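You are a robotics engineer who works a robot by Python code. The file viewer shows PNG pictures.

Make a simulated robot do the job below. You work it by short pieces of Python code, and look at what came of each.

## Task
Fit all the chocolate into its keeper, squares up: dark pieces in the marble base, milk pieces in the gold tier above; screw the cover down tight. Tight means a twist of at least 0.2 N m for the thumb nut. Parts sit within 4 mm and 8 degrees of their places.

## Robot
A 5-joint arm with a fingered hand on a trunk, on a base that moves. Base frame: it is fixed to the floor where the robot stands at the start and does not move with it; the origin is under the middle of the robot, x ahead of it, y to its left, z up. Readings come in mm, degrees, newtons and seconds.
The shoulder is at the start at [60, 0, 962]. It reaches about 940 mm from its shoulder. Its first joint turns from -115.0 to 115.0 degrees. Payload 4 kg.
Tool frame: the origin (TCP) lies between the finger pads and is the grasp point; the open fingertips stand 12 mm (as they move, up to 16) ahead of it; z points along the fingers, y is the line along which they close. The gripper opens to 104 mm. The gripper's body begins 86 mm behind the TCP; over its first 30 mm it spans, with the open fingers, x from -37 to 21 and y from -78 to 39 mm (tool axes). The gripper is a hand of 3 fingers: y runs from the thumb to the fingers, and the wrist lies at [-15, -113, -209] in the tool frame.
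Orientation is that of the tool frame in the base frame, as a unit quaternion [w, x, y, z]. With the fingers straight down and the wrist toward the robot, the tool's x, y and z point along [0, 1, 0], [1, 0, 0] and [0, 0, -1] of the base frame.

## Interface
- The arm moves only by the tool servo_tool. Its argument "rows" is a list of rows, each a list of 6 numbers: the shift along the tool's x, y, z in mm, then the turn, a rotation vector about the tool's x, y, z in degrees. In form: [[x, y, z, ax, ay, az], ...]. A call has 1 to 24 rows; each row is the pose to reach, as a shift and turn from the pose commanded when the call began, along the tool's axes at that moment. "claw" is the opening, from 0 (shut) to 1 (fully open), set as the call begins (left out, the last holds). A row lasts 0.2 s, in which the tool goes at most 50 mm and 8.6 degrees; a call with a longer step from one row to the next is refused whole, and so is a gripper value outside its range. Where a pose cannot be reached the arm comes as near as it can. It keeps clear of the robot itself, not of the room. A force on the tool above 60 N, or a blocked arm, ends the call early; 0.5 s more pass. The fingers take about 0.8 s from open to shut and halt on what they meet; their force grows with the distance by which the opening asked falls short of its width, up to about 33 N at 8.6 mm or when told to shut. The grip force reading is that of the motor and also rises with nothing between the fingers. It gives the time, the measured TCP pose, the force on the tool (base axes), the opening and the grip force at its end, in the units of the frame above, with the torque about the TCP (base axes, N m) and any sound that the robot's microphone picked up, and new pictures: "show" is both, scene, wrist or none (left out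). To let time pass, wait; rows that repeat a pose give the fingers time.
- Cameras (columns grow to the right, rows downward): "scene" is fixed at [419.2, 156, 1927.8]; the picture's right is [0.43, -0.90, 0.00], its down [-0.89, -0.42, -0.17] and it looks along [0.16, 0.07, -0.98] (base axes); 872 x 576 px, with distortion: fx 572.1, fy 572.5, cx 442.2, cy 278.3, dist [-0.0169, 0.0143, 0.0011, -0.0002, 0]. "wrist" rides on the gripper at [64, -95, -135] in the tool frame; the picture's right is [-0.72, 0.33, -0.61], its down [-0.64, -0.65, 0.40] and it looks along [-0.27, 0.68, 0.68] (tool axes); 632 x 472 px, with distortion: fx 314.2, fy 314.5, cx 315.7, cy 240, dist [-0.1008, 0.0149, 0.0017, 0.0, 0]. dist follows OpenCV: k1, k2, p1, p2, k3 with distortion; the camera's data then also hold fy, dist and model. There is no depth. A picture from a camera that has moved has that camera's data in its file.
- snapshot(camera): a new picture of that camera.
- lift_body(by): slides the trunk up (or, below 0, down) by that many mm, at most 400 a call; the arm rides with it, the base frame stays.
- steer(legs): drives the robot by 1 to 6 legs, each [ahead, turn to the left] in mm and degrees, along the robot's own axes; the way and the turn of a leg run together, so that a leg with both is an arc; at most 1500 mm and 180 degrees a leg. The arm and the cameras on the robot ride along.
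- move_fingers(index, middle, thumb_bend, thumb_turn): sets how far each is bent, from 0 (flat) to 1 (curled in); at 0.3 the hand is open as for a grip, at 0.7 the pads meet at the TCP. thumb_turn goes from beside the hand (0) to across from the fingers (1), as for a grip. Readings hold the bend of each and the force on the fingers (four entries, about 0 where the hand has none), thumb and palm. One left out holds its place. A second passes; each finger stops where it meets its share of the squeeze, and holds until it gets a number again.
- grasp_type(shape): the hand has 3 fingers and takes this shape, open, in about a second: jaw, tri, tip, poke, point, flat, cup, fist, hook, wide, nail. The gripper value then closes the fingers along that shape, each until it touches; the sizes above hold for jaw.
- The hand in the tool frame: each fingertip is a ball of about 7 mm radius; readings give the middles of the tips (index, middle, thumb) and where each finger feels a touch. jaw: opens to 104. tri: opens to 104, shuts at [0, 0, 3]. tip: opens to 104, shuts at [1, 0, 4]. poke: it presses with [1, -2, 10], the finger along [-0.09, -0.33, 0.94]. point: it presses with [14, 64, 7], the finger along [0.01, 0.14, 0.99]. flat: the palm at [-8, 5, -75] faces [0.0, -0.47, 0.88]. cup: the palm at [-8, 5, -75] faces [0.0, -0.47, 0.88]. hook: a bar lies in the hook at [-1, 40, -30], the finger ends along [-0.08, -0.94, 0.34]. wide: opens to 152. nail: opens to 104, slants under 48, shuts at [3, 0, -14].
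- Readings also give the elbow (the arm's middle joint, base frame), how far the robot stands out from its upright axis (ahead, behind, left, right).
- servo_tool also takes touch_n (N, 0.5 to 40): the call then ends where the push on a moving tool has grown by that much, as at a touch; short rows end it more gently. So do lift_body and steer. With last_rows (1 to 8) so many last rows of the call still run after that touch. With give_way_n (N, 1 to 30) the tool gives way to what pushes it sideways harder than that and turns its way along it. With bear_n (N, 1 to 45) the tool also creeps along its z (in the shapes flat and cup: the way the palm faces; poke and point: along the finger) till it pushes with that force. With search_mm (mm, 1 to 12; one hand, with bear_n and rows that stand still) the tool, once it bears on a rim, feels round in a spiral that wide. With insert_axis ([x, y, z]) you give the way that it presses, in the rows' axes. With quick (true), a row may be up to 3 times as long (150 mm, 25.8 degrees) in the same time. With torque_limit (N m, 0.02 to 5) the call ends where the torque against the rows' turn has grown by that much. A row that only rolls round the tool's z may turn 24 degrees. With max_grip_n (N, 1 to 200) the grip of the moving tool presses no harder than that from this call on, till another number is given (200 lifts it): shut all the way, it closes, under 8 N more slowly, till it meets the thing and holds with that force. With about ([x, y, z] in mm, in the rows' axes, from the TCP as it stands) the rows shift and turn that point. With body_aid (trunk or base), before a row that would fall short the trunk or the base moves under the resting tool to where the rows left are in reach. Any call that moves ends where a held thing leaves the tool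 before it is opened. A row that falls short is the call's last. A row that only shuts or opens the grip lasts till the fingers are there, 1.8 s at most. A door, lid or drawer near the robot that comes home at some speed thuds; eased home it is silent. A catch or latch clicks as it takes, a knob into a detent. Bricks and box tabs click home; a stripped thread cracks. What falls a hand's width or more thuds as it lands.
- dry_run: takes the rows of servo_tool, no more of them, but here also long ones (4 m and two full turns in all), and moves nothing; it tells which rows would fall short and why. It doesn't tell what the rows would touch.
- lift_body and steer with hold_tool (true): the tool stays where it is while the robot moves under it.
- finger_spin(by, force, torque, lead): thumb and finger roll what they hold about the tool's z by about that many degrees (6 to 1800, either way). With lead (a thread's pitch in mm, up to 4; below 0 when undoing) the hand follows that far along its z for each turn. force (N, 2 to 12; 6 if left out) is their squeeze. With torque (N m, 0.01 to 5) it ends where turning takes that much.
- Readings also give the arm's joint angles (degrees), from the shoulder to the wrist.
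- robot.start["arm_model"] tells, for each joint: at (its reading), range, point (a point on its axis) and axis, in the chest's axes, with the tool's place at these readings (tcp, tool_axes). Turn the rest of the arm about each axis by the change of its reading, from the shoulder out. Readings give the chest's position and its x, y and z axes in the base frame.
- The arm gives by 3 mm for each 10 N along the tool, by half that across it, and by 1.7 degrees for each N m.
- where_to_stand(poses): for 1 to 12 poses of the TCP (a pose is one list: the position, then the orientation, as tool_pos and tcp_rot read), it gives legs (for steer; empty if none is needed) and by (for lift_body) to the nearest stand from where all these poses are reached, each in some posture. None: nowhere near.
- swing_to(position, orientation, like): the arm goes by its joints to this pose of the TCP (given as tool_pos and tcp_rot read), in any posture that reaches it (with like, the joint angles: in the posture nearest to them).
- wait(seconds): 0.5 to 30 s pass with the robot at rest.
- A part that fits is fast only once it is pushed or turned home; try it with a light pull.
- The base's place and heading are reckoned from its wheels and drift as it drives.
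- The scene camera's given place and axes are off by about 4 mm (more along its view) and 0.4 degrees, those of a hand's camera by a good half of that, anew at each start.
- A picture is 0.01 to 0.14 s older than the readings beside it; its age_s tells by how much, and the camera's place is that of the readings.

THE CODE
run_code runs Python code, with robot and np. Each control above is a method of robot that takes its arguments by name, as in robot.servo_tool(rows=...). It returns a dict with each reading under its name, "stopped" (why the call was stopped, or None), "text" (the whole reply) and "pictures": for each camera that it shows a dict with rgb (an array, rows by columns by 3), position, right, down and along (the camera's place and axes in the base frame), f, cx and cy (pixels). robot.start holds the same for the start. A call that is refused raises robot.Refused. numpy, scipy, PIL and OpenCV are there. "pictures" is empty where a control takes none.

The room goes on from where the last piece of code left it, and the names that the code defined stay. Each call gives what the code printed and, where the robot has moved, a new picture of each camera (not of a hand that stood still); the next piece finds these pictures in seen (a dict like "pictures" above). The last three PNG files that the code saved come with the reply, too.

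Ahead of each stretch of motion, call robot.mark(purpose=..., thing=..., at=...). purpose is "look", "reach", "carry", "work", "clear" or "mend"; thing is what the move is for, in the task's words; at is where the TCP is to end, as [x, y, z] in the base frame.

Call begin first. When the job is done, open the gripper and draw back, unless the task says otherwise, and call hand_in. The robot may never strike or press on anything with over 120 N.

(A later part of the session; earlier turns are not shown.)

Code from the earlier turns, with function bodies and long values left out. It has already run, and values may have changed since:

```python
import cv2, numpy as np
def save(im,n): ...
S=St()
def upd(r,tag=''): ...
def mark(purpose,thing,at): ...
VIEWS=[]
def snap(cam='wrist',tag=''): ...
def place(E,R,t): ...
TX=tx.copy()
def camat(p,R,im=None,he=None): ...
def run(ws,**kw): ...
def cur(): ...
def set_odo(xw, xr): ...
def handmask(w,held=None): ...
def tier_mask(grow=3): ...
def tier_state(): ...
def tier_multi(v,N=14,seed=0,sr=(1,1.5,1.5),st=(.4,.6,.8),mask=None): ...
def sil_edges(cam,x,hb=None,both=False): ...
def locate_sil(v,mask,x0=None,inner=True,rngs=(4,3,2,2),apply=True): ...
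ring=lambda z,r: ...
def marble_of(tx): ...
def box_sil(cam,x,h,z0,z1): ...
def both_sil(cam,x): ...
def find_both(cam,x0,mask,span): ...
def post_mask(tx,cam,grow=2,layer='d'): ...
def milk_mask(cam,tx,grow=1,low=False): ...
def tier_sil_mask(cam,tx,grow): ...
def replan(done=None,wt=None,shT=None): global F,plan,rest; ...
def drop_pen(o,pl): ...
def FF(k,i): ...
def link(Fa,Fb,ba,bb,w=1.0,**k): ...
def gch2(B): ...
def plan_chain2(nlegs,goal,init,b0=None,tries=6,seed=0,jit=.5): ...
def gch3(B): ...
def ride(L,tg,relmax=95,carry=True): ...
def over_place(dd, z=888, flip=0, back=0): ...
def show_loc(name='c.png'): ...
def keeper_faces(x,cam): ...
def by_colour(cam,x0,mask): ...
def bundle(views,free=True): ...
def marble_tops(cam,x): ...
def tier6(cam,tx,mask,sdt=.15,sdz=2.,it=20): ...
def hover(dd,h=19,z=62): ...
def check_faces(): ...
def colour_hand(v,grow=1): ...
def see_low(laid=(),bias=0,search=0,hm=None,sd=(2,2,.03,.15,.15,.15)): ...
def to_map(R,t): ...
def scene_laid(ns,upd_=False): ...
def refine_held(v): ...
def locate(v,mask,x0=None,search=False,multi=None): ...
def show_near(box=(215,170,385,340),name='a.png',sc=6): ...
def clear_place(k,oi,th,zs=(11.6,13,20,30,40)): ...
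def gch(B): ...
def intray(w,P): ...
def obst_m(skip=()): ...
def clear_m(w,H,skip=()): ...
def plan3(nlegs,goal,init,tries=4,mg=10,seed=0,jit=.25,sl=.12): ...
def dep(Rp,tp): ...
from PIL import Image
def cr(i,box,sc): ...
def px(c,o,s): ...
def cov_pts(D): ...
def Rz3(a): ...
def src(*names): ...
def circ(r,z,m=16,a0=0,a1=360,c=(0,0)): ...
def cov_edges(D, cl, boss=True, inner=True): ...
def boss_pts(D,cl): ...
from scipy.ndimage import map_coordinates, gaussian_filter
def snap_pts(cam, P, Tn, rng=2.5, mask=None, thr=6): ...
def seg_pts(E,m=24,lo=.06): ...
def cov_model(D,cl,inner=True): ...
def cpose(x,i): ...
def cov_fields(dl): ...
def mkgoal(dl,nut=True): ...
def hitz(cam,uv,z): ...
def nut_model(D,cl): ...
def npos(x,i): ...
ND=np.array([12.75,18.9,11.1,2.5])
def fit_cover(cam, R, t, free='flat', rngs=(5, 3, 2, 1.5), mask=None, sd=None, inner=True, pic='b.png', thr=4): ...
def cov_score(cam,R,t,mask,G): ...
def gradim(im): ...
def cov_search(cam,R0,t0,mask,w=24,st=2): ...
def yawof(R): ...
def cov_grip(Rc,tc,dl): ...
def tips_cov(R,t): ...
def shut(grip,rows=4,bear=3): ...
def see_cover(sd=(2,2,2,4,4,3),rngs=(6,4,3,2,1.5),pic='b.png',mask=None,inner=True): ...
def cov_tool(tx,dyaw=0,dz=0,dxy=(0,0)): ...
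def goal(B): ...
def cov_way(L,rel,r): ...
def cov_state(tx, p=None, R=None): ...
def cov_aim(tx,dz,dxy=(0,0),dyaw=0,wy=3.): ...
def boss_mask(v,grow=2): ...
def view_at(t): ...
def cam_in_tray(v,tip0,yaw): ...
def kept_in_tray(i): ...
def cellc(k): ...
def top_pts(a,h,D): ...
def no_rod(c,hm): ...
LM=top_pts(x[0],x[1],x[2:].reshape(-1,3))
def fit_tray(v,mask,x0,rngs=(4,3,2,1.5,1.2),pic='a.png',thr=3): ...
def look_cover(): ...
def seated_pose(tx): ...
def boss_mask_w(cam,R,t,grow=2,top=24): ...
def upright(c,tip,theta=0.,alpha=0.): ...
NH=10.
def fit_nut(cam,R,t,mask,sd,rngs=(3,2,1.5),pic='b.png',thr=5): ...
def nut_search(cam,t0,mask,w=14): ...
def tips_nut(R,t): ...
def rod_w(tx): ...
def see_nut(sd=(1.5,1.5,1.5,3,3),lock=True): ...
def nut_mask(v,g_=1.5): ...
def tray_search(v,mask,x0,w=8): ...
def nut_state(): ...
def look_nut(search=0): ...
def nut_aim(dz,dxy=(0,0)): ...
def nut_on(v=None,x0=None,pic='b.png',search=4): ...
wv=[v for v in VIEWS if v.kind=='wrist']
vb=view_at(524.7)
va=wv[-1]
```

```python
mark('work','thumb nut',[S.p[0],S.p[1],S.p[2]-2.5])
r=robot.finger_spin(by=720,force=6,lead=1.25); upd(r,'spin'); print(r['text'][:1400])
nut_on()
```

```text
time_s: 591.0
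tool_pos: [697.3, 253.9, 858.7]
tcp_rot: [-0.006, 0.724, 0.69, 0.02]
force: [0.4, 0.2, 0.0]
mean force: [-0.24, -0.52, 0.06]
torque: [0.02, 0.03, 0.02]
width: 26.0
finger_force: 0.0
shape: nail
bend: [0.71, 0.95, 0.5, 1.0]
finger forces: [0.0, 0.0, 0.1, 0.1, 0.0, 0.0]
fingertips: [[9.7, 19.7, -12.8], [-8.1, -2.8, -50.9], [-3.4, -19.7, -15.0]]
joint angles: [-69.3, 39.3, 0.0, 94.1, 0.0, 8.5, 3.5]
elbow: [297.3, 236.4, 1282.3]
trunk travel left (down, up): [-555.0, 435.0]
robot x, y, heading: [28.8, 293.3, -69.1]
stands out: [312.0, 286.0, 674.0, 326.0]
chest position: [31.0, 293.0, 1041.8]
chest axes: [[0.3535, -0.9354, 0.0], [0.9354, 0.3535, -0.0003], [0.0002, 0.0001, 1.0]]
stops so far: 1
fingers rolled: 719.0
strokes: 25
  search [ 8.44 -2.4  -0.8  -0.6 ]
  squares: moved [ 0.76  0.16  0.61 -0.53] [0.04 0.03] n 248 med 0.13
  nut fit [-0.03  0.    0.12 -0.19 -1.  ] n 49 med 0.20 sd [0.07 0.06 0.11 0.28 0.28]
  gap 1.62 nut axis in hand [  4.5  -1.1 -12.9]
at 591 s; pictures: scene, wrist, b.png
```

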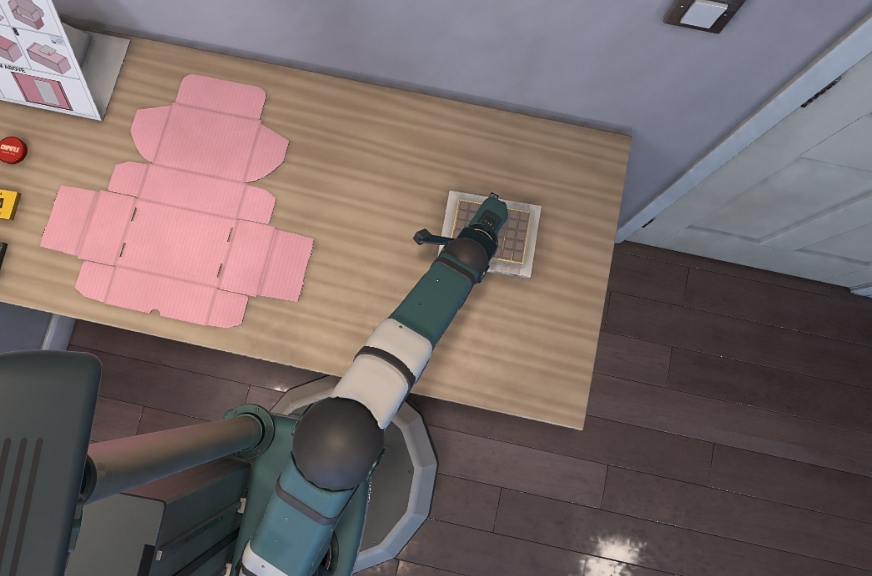

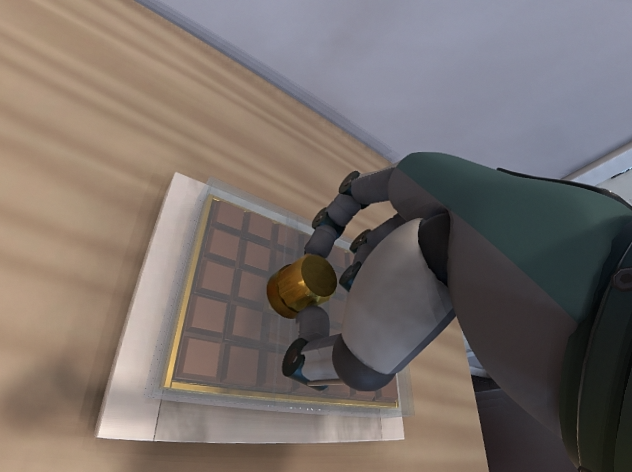

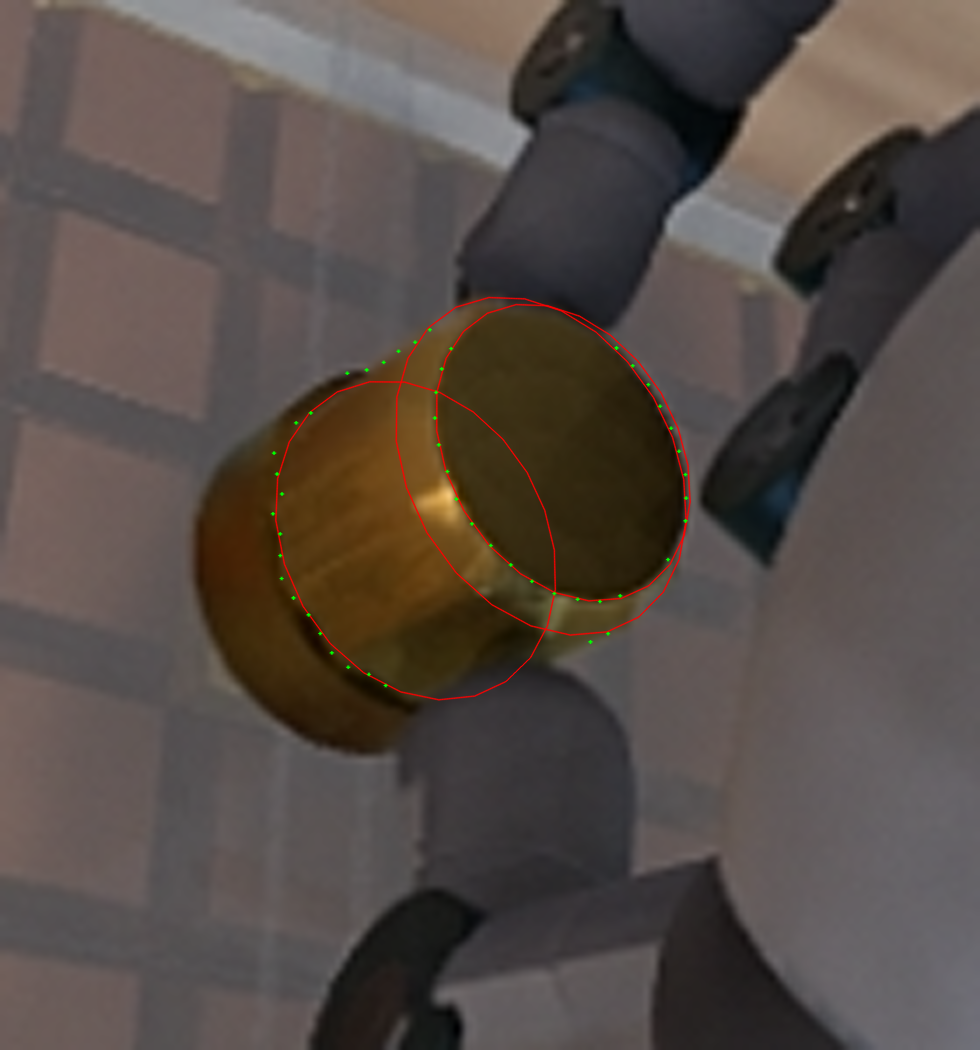

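```python
S.tx_before=S.tx.copy(); S.sc_before=seen['scene']['rgb'].copy()
mark('work','thumb nut',[S.p[0],S.p[1],S.p[2]-1.6])
r=robot.finger_spin(by=600,force=10,torque=0.27,lead=1.5); upd(r,'spin'); print(r['text'][:1800])
nut_on(); print(S.tx-S.tx_before)
```

```text
time_s: 644.5
tool_pos: [697.8, 255.0, 857.6]
tcp_rot: [-0.006, 0.724, 0.69, 0.02]
force: [-0.2, -0.1, -0.1]
mean force: [-0.77, -1.19, 0.38]
torque: [0.01, 0.02, -0.01]
width: 25.7
finger_force: 0.0
shape: nail
bend: [0.71, 0.96, 0.5, 1.0]
finger forces: [0.1, 0.0, 0.0, 0.1, 0.0, 0.0]
fingertips: [[8.2, 19.7, -12.5], [-7.9, -3.1, -51.8], [-2.9, -20.6, -14.8]]
joint angles: [-69.3, 39.4, 0.0, 94.1, 0.0, 8.3, 3.5]
elbow: [295.3, 235.2, 1278.6]
trunk travel left (down, up): [-555.0, 435.0]
robot x, y, heading: [28.8, 293.3, -69.1]
stands out: [312.0, 286.0, 673.0, 326.0]
chest position: [31.1, 293.0, 1041.8]
chest axes: [[0.3533, -0.9355, 0.0], [0.9355, 0.3533, -0.0003], [0.0002, 0.0001, 1.0]]
stops so far: 1
fingers rolled: 600.0
strokes: 26
  search [ 6.02  1.6   2.4  -0.6 ]
  squares: moved [-0.63  0.11 -0.07 -0.16] [0.63 0.01] n 177 med 0.26
  nut fit [ 0.01 -0.02 -0.98 -3.57  1.88] n 21 med 0.56 sd [0.07 0.07 0.17 0.9  0.5 ]
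  gap -1.96 nut axis in hand [  5.3  -0.9 -10.2]
[ 0.97  2.51 -0.67 -0.16  0.    0.    0.    0.  ]
at 644 s; pictures: scene, wrist, b.png
```

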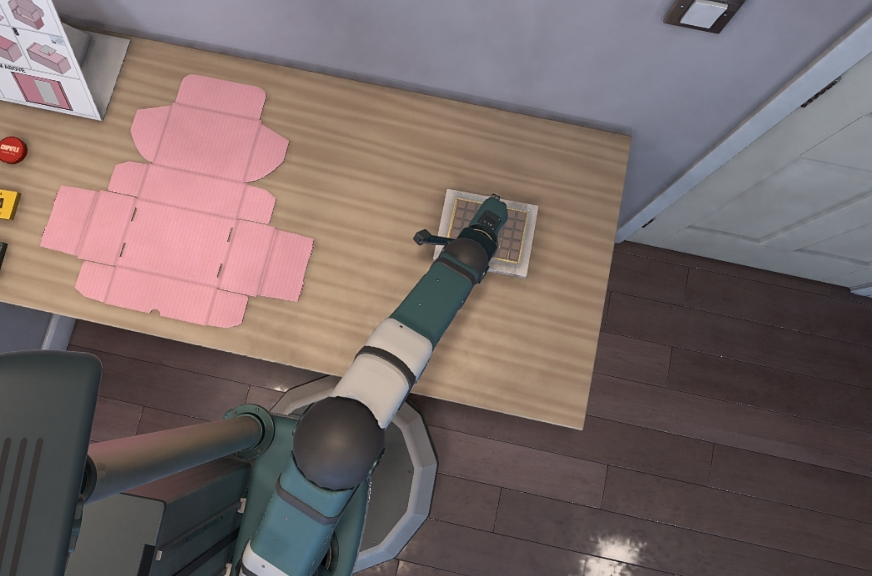

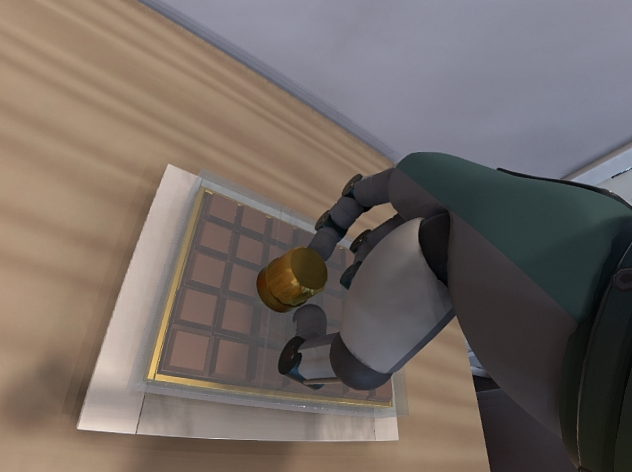

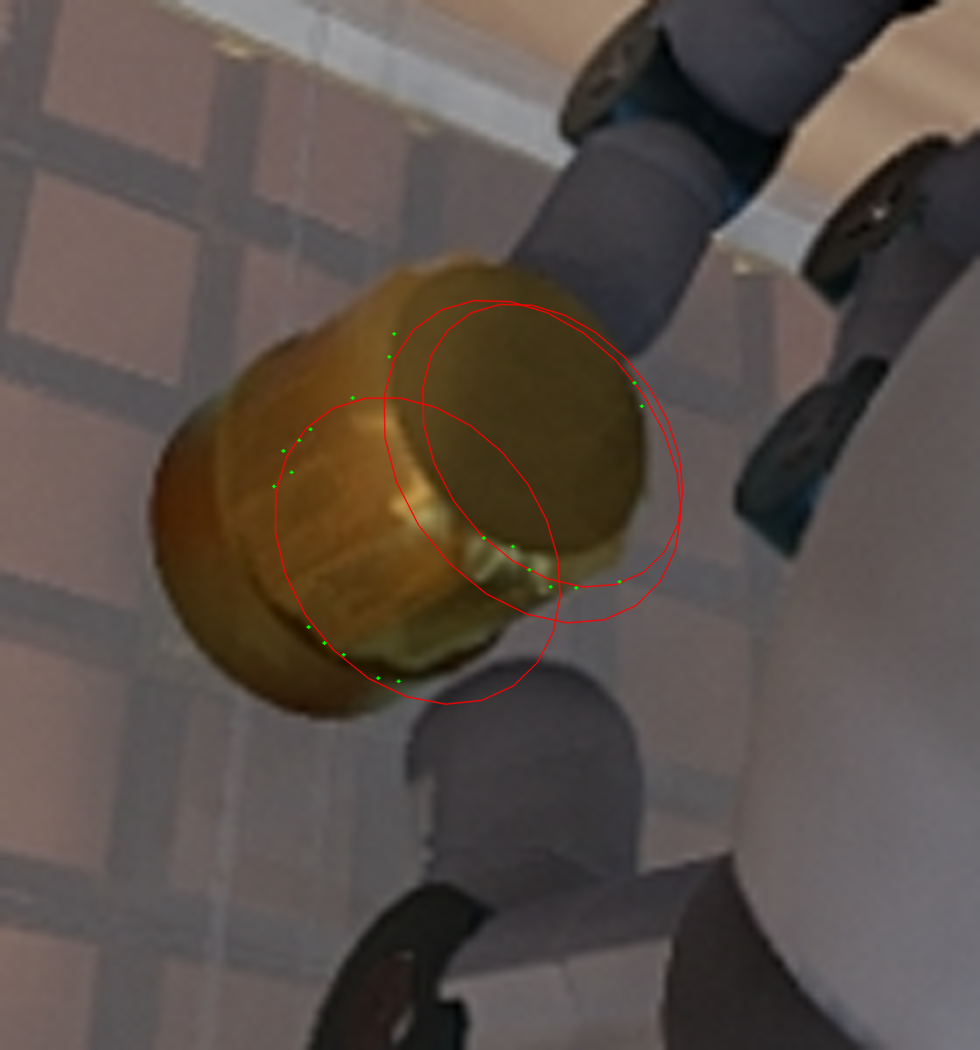

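```python
src('tray_search','fit_tray','set_odo','upright','shift','shut','run','go','rows_to','cur','up','claw')
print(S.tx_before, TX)
```

```text
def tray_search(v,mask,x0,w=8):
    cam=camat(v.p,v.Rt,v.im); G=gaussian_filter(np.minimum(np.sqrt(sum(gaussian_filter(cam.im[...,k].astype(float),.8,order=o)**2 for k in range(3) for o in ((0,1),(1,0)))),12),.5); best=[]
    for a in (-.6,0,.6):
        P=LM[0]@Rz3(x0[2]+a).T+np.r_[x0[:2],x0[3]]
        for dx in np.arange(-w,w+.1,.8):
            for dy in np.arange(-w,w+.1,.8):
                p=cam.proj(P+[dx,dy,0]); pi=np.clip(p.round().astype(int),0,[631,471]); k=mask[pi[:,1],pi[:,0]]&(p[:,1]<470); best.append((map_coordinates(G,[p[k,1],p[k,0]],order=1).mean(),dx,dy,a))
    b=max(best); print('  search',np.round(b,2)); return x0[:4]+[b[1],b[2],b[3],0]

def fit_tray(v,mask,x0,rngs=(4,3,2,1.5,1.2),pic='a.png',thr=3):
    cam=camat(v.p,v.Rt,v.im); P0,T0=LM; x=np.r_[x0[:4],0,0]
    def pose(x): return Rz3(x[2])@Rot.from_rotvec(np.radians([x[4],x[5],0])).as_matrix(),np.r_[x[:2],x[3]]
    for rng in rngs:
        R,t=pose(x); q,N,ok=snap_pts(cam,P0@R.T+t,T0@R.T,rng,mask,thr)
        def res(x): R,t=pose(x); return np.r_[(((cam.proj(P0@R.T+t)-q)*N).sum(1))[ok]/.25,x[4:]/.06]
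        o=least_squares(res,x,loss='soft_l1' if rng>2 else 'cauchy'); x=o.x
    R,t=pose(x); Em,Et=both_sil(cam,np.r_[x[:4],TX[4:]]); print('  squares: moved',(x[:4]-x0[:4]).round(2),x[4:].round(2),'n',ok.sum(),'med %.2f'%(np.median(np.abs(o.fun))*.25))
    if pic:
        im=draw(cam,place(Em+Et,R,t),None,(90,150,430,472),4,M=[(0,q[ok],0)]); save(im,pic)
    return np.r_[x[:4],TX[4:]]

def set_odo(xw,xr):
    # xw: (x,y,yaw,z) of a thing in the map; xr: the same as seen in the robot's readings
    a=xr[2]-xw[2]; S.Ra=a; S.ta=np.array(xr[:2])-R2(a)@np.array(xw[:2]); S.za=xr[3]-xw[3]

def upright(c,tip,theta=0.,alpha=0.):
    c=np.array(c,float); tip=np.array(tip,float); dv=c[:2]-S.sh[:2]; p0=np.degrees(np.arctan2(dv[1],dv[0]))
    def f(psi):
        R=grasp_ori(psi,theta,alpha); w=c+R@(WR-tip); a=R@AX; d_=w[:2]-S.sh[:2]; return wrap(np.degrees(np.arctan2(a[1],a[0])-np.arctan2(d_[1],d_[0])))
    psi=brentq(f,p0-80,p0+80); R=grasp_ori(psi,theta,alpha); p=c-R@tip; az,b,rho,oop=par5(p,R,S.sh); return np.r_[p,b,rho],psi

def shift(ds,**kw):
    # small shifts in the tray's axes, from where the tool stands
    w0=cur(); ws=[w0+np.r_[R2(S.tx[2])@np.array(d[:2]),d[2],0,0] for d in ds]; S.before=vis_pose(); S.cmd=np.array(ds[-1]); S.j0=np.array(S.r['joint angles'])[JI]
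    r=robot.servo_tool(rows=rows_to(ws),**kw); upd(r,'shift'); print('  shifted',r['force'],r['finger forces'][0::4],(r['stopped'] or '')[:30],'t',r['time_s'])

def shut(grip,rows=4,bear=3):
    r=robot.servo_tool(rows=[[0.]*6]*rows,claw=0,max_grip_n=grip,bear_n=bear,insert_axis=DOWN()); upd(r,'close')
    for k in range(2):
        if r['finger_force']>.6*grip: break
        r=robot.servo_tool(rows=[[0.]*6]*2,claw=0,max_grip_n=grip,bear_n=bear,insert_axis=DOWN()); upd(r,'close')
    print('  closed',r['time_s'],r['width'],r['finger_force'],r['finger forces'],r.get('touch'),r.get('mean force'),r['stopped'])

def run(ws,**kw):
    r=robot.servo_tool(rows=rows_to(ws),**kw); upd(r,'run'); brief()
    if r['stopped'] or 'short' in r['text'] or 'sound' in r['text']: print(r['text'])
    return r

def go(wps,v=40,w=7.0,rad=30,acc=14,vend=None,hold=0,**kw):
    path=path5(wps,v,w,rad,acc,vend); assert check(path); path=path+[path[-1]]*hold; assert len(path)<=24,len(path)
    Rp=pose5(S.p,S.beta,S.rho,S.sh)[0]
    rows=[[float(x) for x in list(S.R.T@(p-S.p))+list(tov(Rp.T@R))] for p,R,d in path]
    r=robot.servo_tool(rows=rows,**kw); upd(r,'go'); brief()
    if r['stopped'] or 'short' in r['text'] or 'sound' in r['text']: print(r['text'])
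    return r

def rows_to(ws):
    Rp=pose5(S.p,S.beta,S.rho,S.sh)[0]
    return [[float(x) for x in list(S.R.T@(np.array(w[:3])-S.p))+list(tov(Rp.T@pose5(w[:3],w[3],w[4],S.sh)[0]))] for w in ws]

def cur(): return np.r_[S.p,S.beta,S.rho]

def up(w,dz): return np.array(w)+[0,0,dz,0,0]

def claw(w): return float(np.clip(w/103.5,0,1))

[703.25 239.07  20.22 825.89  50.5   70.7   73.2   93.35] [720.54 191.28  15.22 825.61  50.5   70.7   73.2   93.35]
at 644 s; pictures: none, as the robot has not moved
```

```python
v=snap(); cam=camat(v.p,v.Rt,v.im); hm=handmask(v.rd['fingertips'])
x0=S.tx_before.copy()
mm=np.ones(v.im.shape[:2],np.uint8); P=np.array([e[0] for e in place(circ(22,-24,24)+circ(22,14,24),np.eye(3),rod_w(x0)+[0,5,0])]); cv2.fillConvexPoly(mm,cv2.convexHull(cam.proj(P).round().astype(np.int32)),0); mm=(mm>0)&hm
G=gaussian_filter(np.minimum(np.sqrt(sum(gaussian_filter(cam.im[...,k].astype(float),.8,order=o)**2 for k in range(3) for o in ((0,1),(1,0)))),12),.5); best=[]
for a in np.arange(-5,2.1,.5):
    P=LM[0]@Rz3(x0[2]+a).T+np.r_[x0[:2],x0[3]]
    for dx in np.arange(-10,10.1,.8):
        for dy in np.arange(-4,13,.8):
            p=cam.proj(P+[dx,dy,0]); pi=np.clip(p.round().astype(int),0,[631,471]); k=mm[pi[:,1],pi[:,0]]&(p[:,1]<470); best.append((map_coordinates(G,[p[k,1],p[k,0]],order=1).mean(),dx,dy,a))
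best.sort(reverse=True); print(np.round(best[:4],2))
b=best[0]; x1=x0.copy(); x1[:3]+=b[1:]
tx=fit_tray(v,mm,x1,rngs=(2.5,2,1.5,1.2),pic='a.png')
nut_on(v,tx,search=1); print((S.tx-S.tx_before).round(2), S.nutw)
```

```text
[[ 8.83 -0.4   7.2  -0.5 ]
 [ 8.5   0.4   7.2   0.  ]
 [ 8.27 -0.4   7.2  -1.  ]
 [ 8.07 -0.4   6.4  -1.  ]]
  squares: moved [-0.31 -0.15 -0.23  0.4 ] [0.07 0.01] n 236 med 0.18
  search [ 8.72 -0.2  -0.2   0.  ]
  squares: moved [ 0.21  0.19 -0.01 -0.  ] [ 0.05 -0.  ] n 257 med 0.18
  nut fit [0.04 0.81 0.8  0.06 0.  ] n 48 med 0.22 sd [0.09 0.08 0.16 0.3  0.3 ]
  gap 0.80 nut axis in hand [ 11.4  -2.4 -13.3]
[-0.7   7.04 -0.74  0.4   0.    0.    0.    0.  ] [695.64 265.97 861.29]
at 644 s; pictures: a.png, b.png
```

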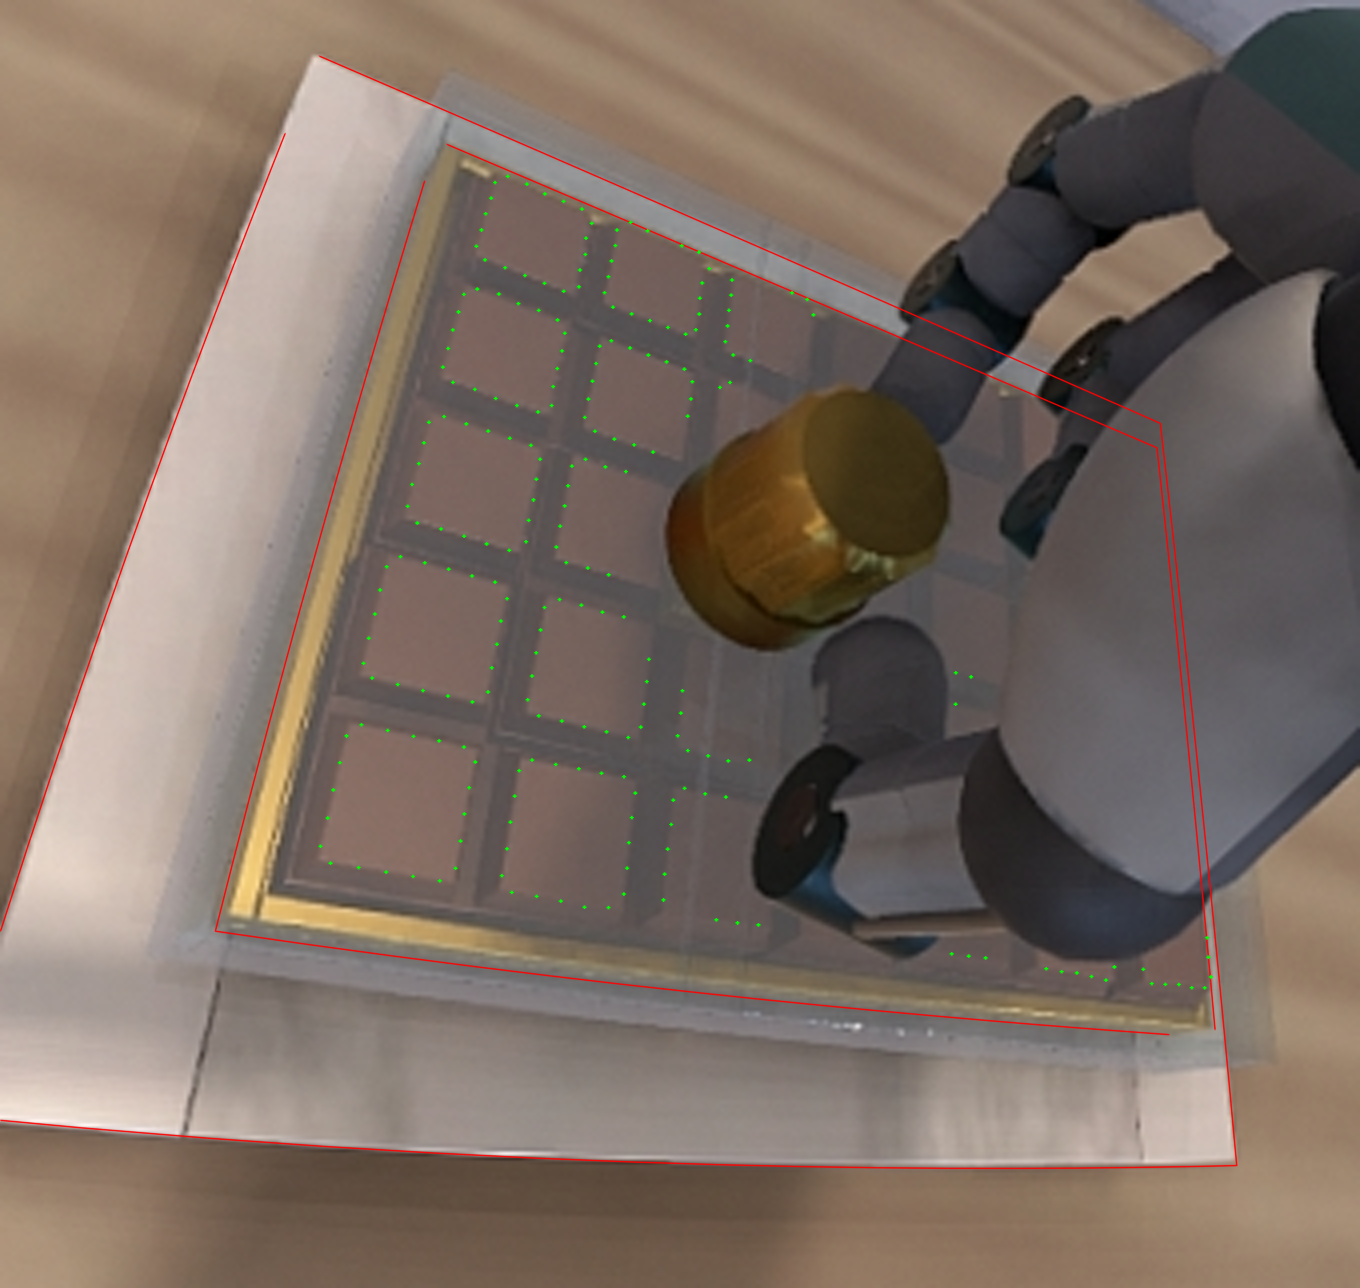

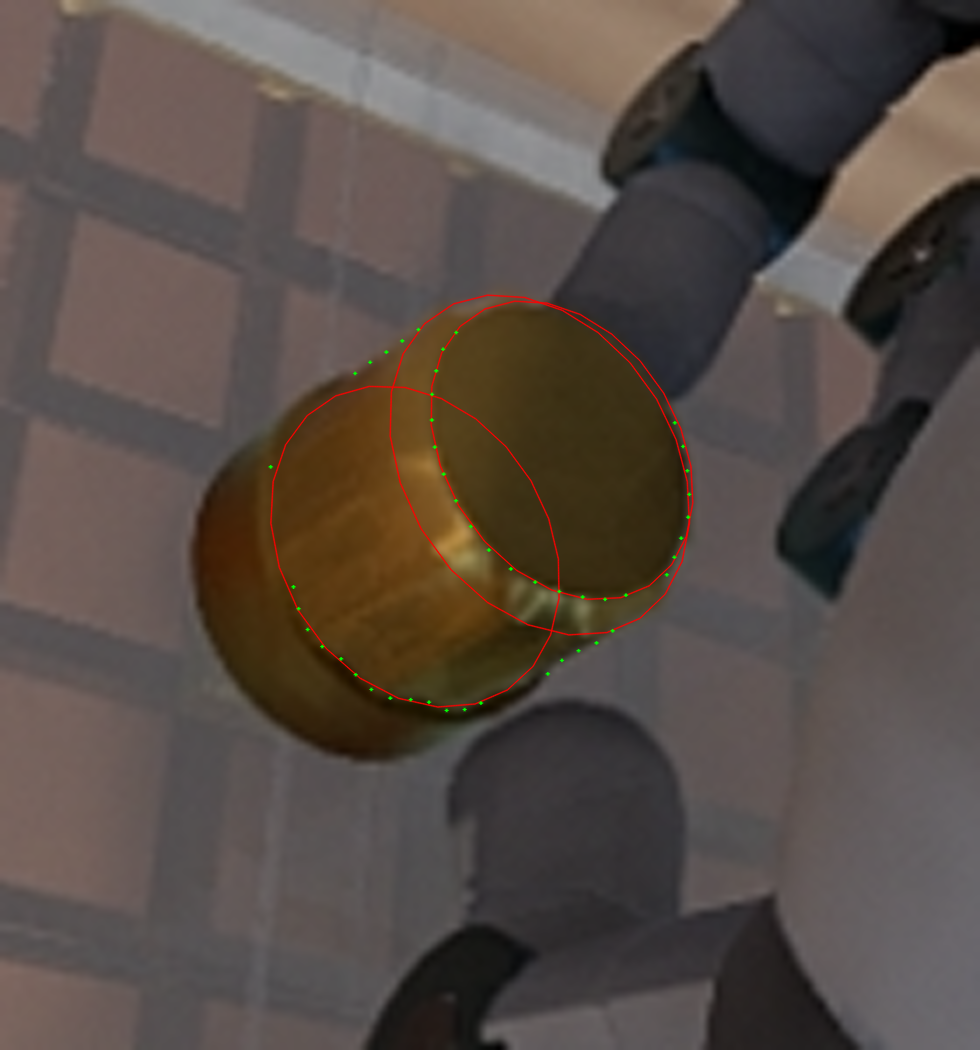

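```python
ws=[v for v in VIEWS if v.kind=='wrist']
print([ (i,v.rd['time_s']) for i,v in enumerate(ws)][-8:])
src('nut_model','crop','draw','rod_w'); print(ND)
sel=[]
for tt in (539.4,591.0,644.5):
    vs=[v for v in ws if abs(v.rd['time_s']-tt)<.2]; sel.append(np.mean([v.im.astype(float) for v in vs],0)); print(tt,len(vs))
tiles=[]
for im,(cx,cy) in zip(sel,((297,291),(297,291),(288,284))):
    c=im[cy-32:cy+32,cx-36:cx+28]; c=np.clip((c/150.)**.7*255,0,255).astype(np.uint8); tiles.append(cv2.resize(c,None,fx=9,fy=9,interpolation=cv2.INTER_CUBIC))
Image.fromarray(np.hstack(tiles)).save('c.png')
```

```text
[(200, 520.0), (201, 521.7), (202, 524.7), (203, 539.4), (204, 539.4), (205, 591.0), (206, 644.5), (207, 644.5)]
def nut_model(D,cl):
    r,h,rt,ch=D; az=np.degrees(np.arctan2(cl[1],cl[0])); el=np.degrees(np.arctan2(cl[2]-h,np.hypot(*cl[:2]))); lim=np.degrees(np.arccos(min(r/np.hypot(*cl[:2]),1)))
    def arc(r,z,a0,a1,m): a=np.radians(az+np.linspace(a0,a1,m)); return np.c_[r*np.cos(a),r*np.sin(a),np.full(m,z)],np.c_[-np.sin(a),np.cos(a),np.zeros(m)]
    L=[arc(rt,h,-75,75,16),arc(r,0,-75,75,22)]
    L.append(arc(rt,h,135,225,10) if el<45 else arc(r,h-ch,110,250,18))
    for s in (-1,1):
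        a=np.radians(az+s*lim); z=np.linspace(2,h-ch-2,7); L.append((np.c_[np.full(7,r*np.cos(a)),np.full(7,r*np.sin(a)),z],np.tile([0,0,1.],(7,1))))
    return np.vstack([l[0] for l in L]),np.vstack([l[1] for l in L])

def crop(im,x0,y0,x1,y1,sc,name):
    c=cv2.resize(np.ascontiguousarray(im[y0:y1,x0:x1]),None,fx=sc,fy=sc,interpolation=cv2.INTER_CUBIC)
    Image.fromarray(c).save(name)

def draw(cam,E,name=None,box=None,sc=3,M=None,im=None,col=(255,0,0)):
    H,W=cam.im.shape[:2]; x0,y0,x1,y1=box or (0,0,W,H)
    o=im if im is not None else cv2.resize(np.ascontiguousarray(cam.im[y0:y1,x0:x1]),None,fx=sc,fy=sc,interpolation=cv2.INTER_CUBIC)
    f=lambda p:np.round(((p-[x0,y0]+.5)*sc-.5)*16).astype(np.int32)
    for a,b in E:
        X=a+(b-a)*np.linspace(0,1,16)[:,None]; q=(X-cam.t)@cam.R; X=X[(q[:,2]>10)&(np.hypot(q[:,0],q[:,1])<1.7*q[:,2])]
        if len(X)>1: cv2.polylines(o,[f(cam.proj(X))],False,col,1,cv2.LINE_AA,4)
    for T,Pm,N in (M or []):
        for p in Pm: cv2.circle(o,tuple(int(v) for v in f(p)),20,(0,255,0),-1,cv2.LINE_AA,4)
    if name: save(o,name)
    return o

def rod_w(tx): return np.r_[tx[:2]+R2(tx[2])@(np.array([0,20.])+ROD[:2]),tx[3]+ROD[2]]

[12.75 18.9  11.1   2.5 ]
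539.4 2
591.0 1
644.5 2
at 644 s; pictures: c.png
```

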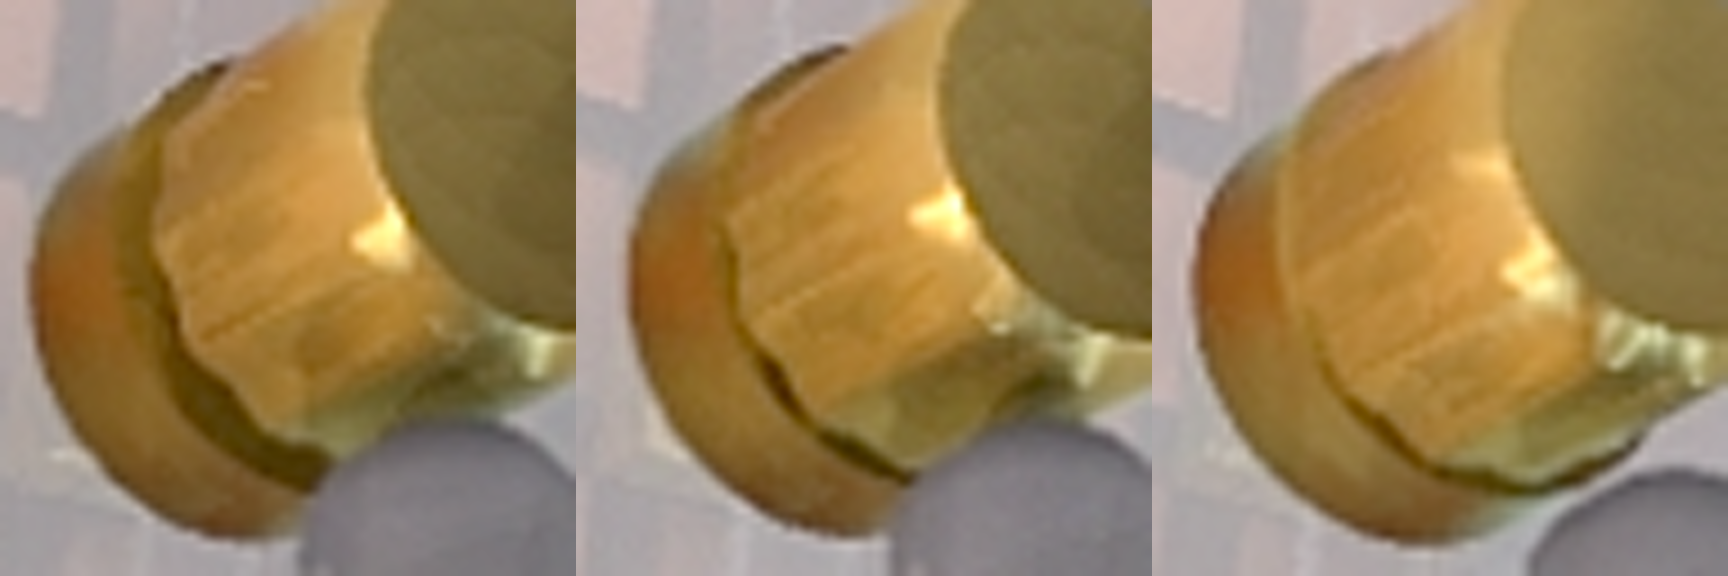

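```python
c=S.nutw+[0,0,NH]; want=np.array([2.4,-.4,-13.6]); d=S.R@(S.R.T@(c-S.p)-want); print(d)
w0=cur(); w1=w0+np.r_[d,0,0]
mark('mend','thumb nut',w1)
run([w0+(w1-w0)*.3,w0+(w1-w0)*.75,w1])
print(S.r['fingertips'],S.r['finger forces'])
nut_on()
```

```text
[-1.59  9.05  0.02]
t 645.5 p [696.9, 264.3, 856.1] az 0.9 b 38.1 rho 3.9 oop -0.01 F [-0.1, 0.5, -0.2] w 29.6 ff 0.0 stop None base [28.8, 293.3, -69.1] ch [31.1, 293.0, 1041.8]
[[1.6, 22.2, -13.8], [-8.9, -4.6, -47.3], [2.1, -22.2, -15.5]] [0.0, 0.2, 0.1, 0.0, 0.0, 0.1]
  search [ 7.45 -0.   -0.    0.6 ]
  squares: moved [ 0.14 -0.59 -0.67 -1.41] [0.28 0.11] n 245 med 0.19
  nut fit [ 0.06  0.81  0.94  0.3  -0.8 ] n 36 med 0.11 sd [0.11 0.08 0.21 0.29 0.44]
  gap 1.19 nut axis in hand [  1.7  -0.7 -14.1]
at 646 s; pictures: scene, wrist, b.png
```

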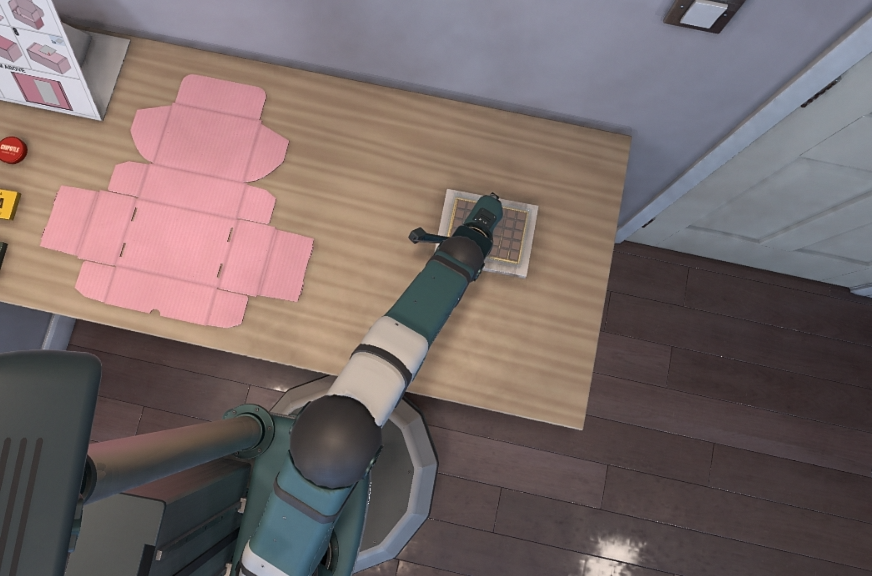

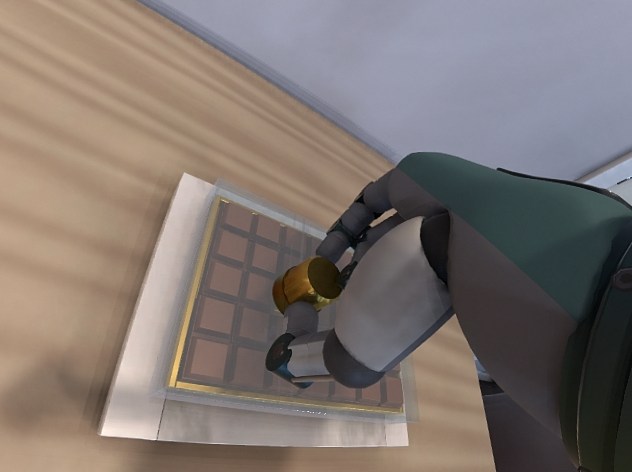

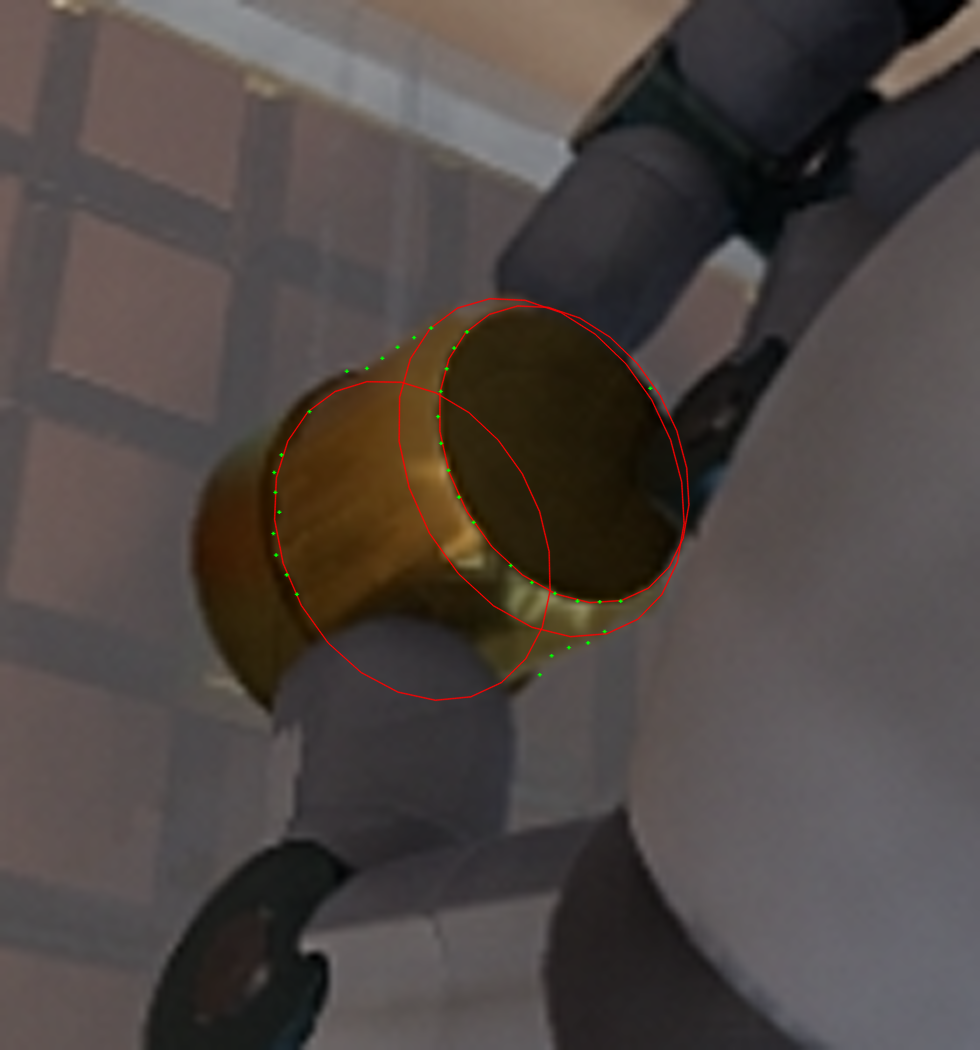

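```python
S.tx_before=S.tx.copy()
mark('work','thumb nut',[S.p[0],S.p[1],S.p[2]-.8])
r=robot.finger_spin(by=270,force=6,torque=0.27,lead=1.5); upd(r,'spin'); print(r['text'][:1800])
nut_on(search=6); print((S.tx-S.tx_before).round(2))
```

```text
time_s: 658.4
tool_pos: [696.9, 264.1, 853.1]
tcp_rot: [-0.007, 0.72, 0.694, 0.021]
force: [0.3, -0.6, 3.2]
mean force: [0.42, -1.25, 3.95]
torque: [0.01, 0.02, 0.08]
width: 19.2
finger_force: 8.5
shape: nail
bend: [0.72, 1.0, 0.5, 1.0]
finger forces: [10.3, 0.0, 0.1, 0.0, 10.1, 0.0]
fingertips: [[2.1, 16.8, -12.8], [-8.6, -3.2, -57.5], [2.8, -19.2, -15.1]]
touch: [[1.1, 12.0, -9.1], -, [5.5, -13.2, -8.8]]
joint angles: [-70.1, 39.6, 0.0, 94.4, 0.0, 7.8, 3.7]
elbow: [297.7, 241.9, 1280.3]
trunk travel left (down, up): [-555.0, 435.0]
robot x, y, heading: [28.8, 293.3, -69.1]
stands out: [303.0, 286.0, 669.0, 326.0]
chest position: [30.9, 293.0, 1041.8]
chest axes: [[0.3534, -0.9355, 0.0001], [0.9355, 0.3534, -0.0001], [0.0, 0.0002, 1.0]]
stops so far: 1
fingers rolled: 39.0
strokes: 2
stopped: the wrist has no room to roll
  search [ 7.75  0.4   2.8  -0.6 ]
  squares: moved [-0.24  0.4   0.28  0.2 ] [ 0.39 -0.01] n 257 med 0.23
  nut fit [ 0.04  0.98  1.52 -0.1   0.01] n 36 med 0.20 sd [0.09 0.09 0.18 0.31 0.41]
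  gap 1.02 nut axis in hand [  5.3  -0.7 -17. ]
[ 0.16  3.2  -0.32  0.2   0.    0.    0.    0.  ]
at 658 s; pictures: scene, wrist, b.png
```

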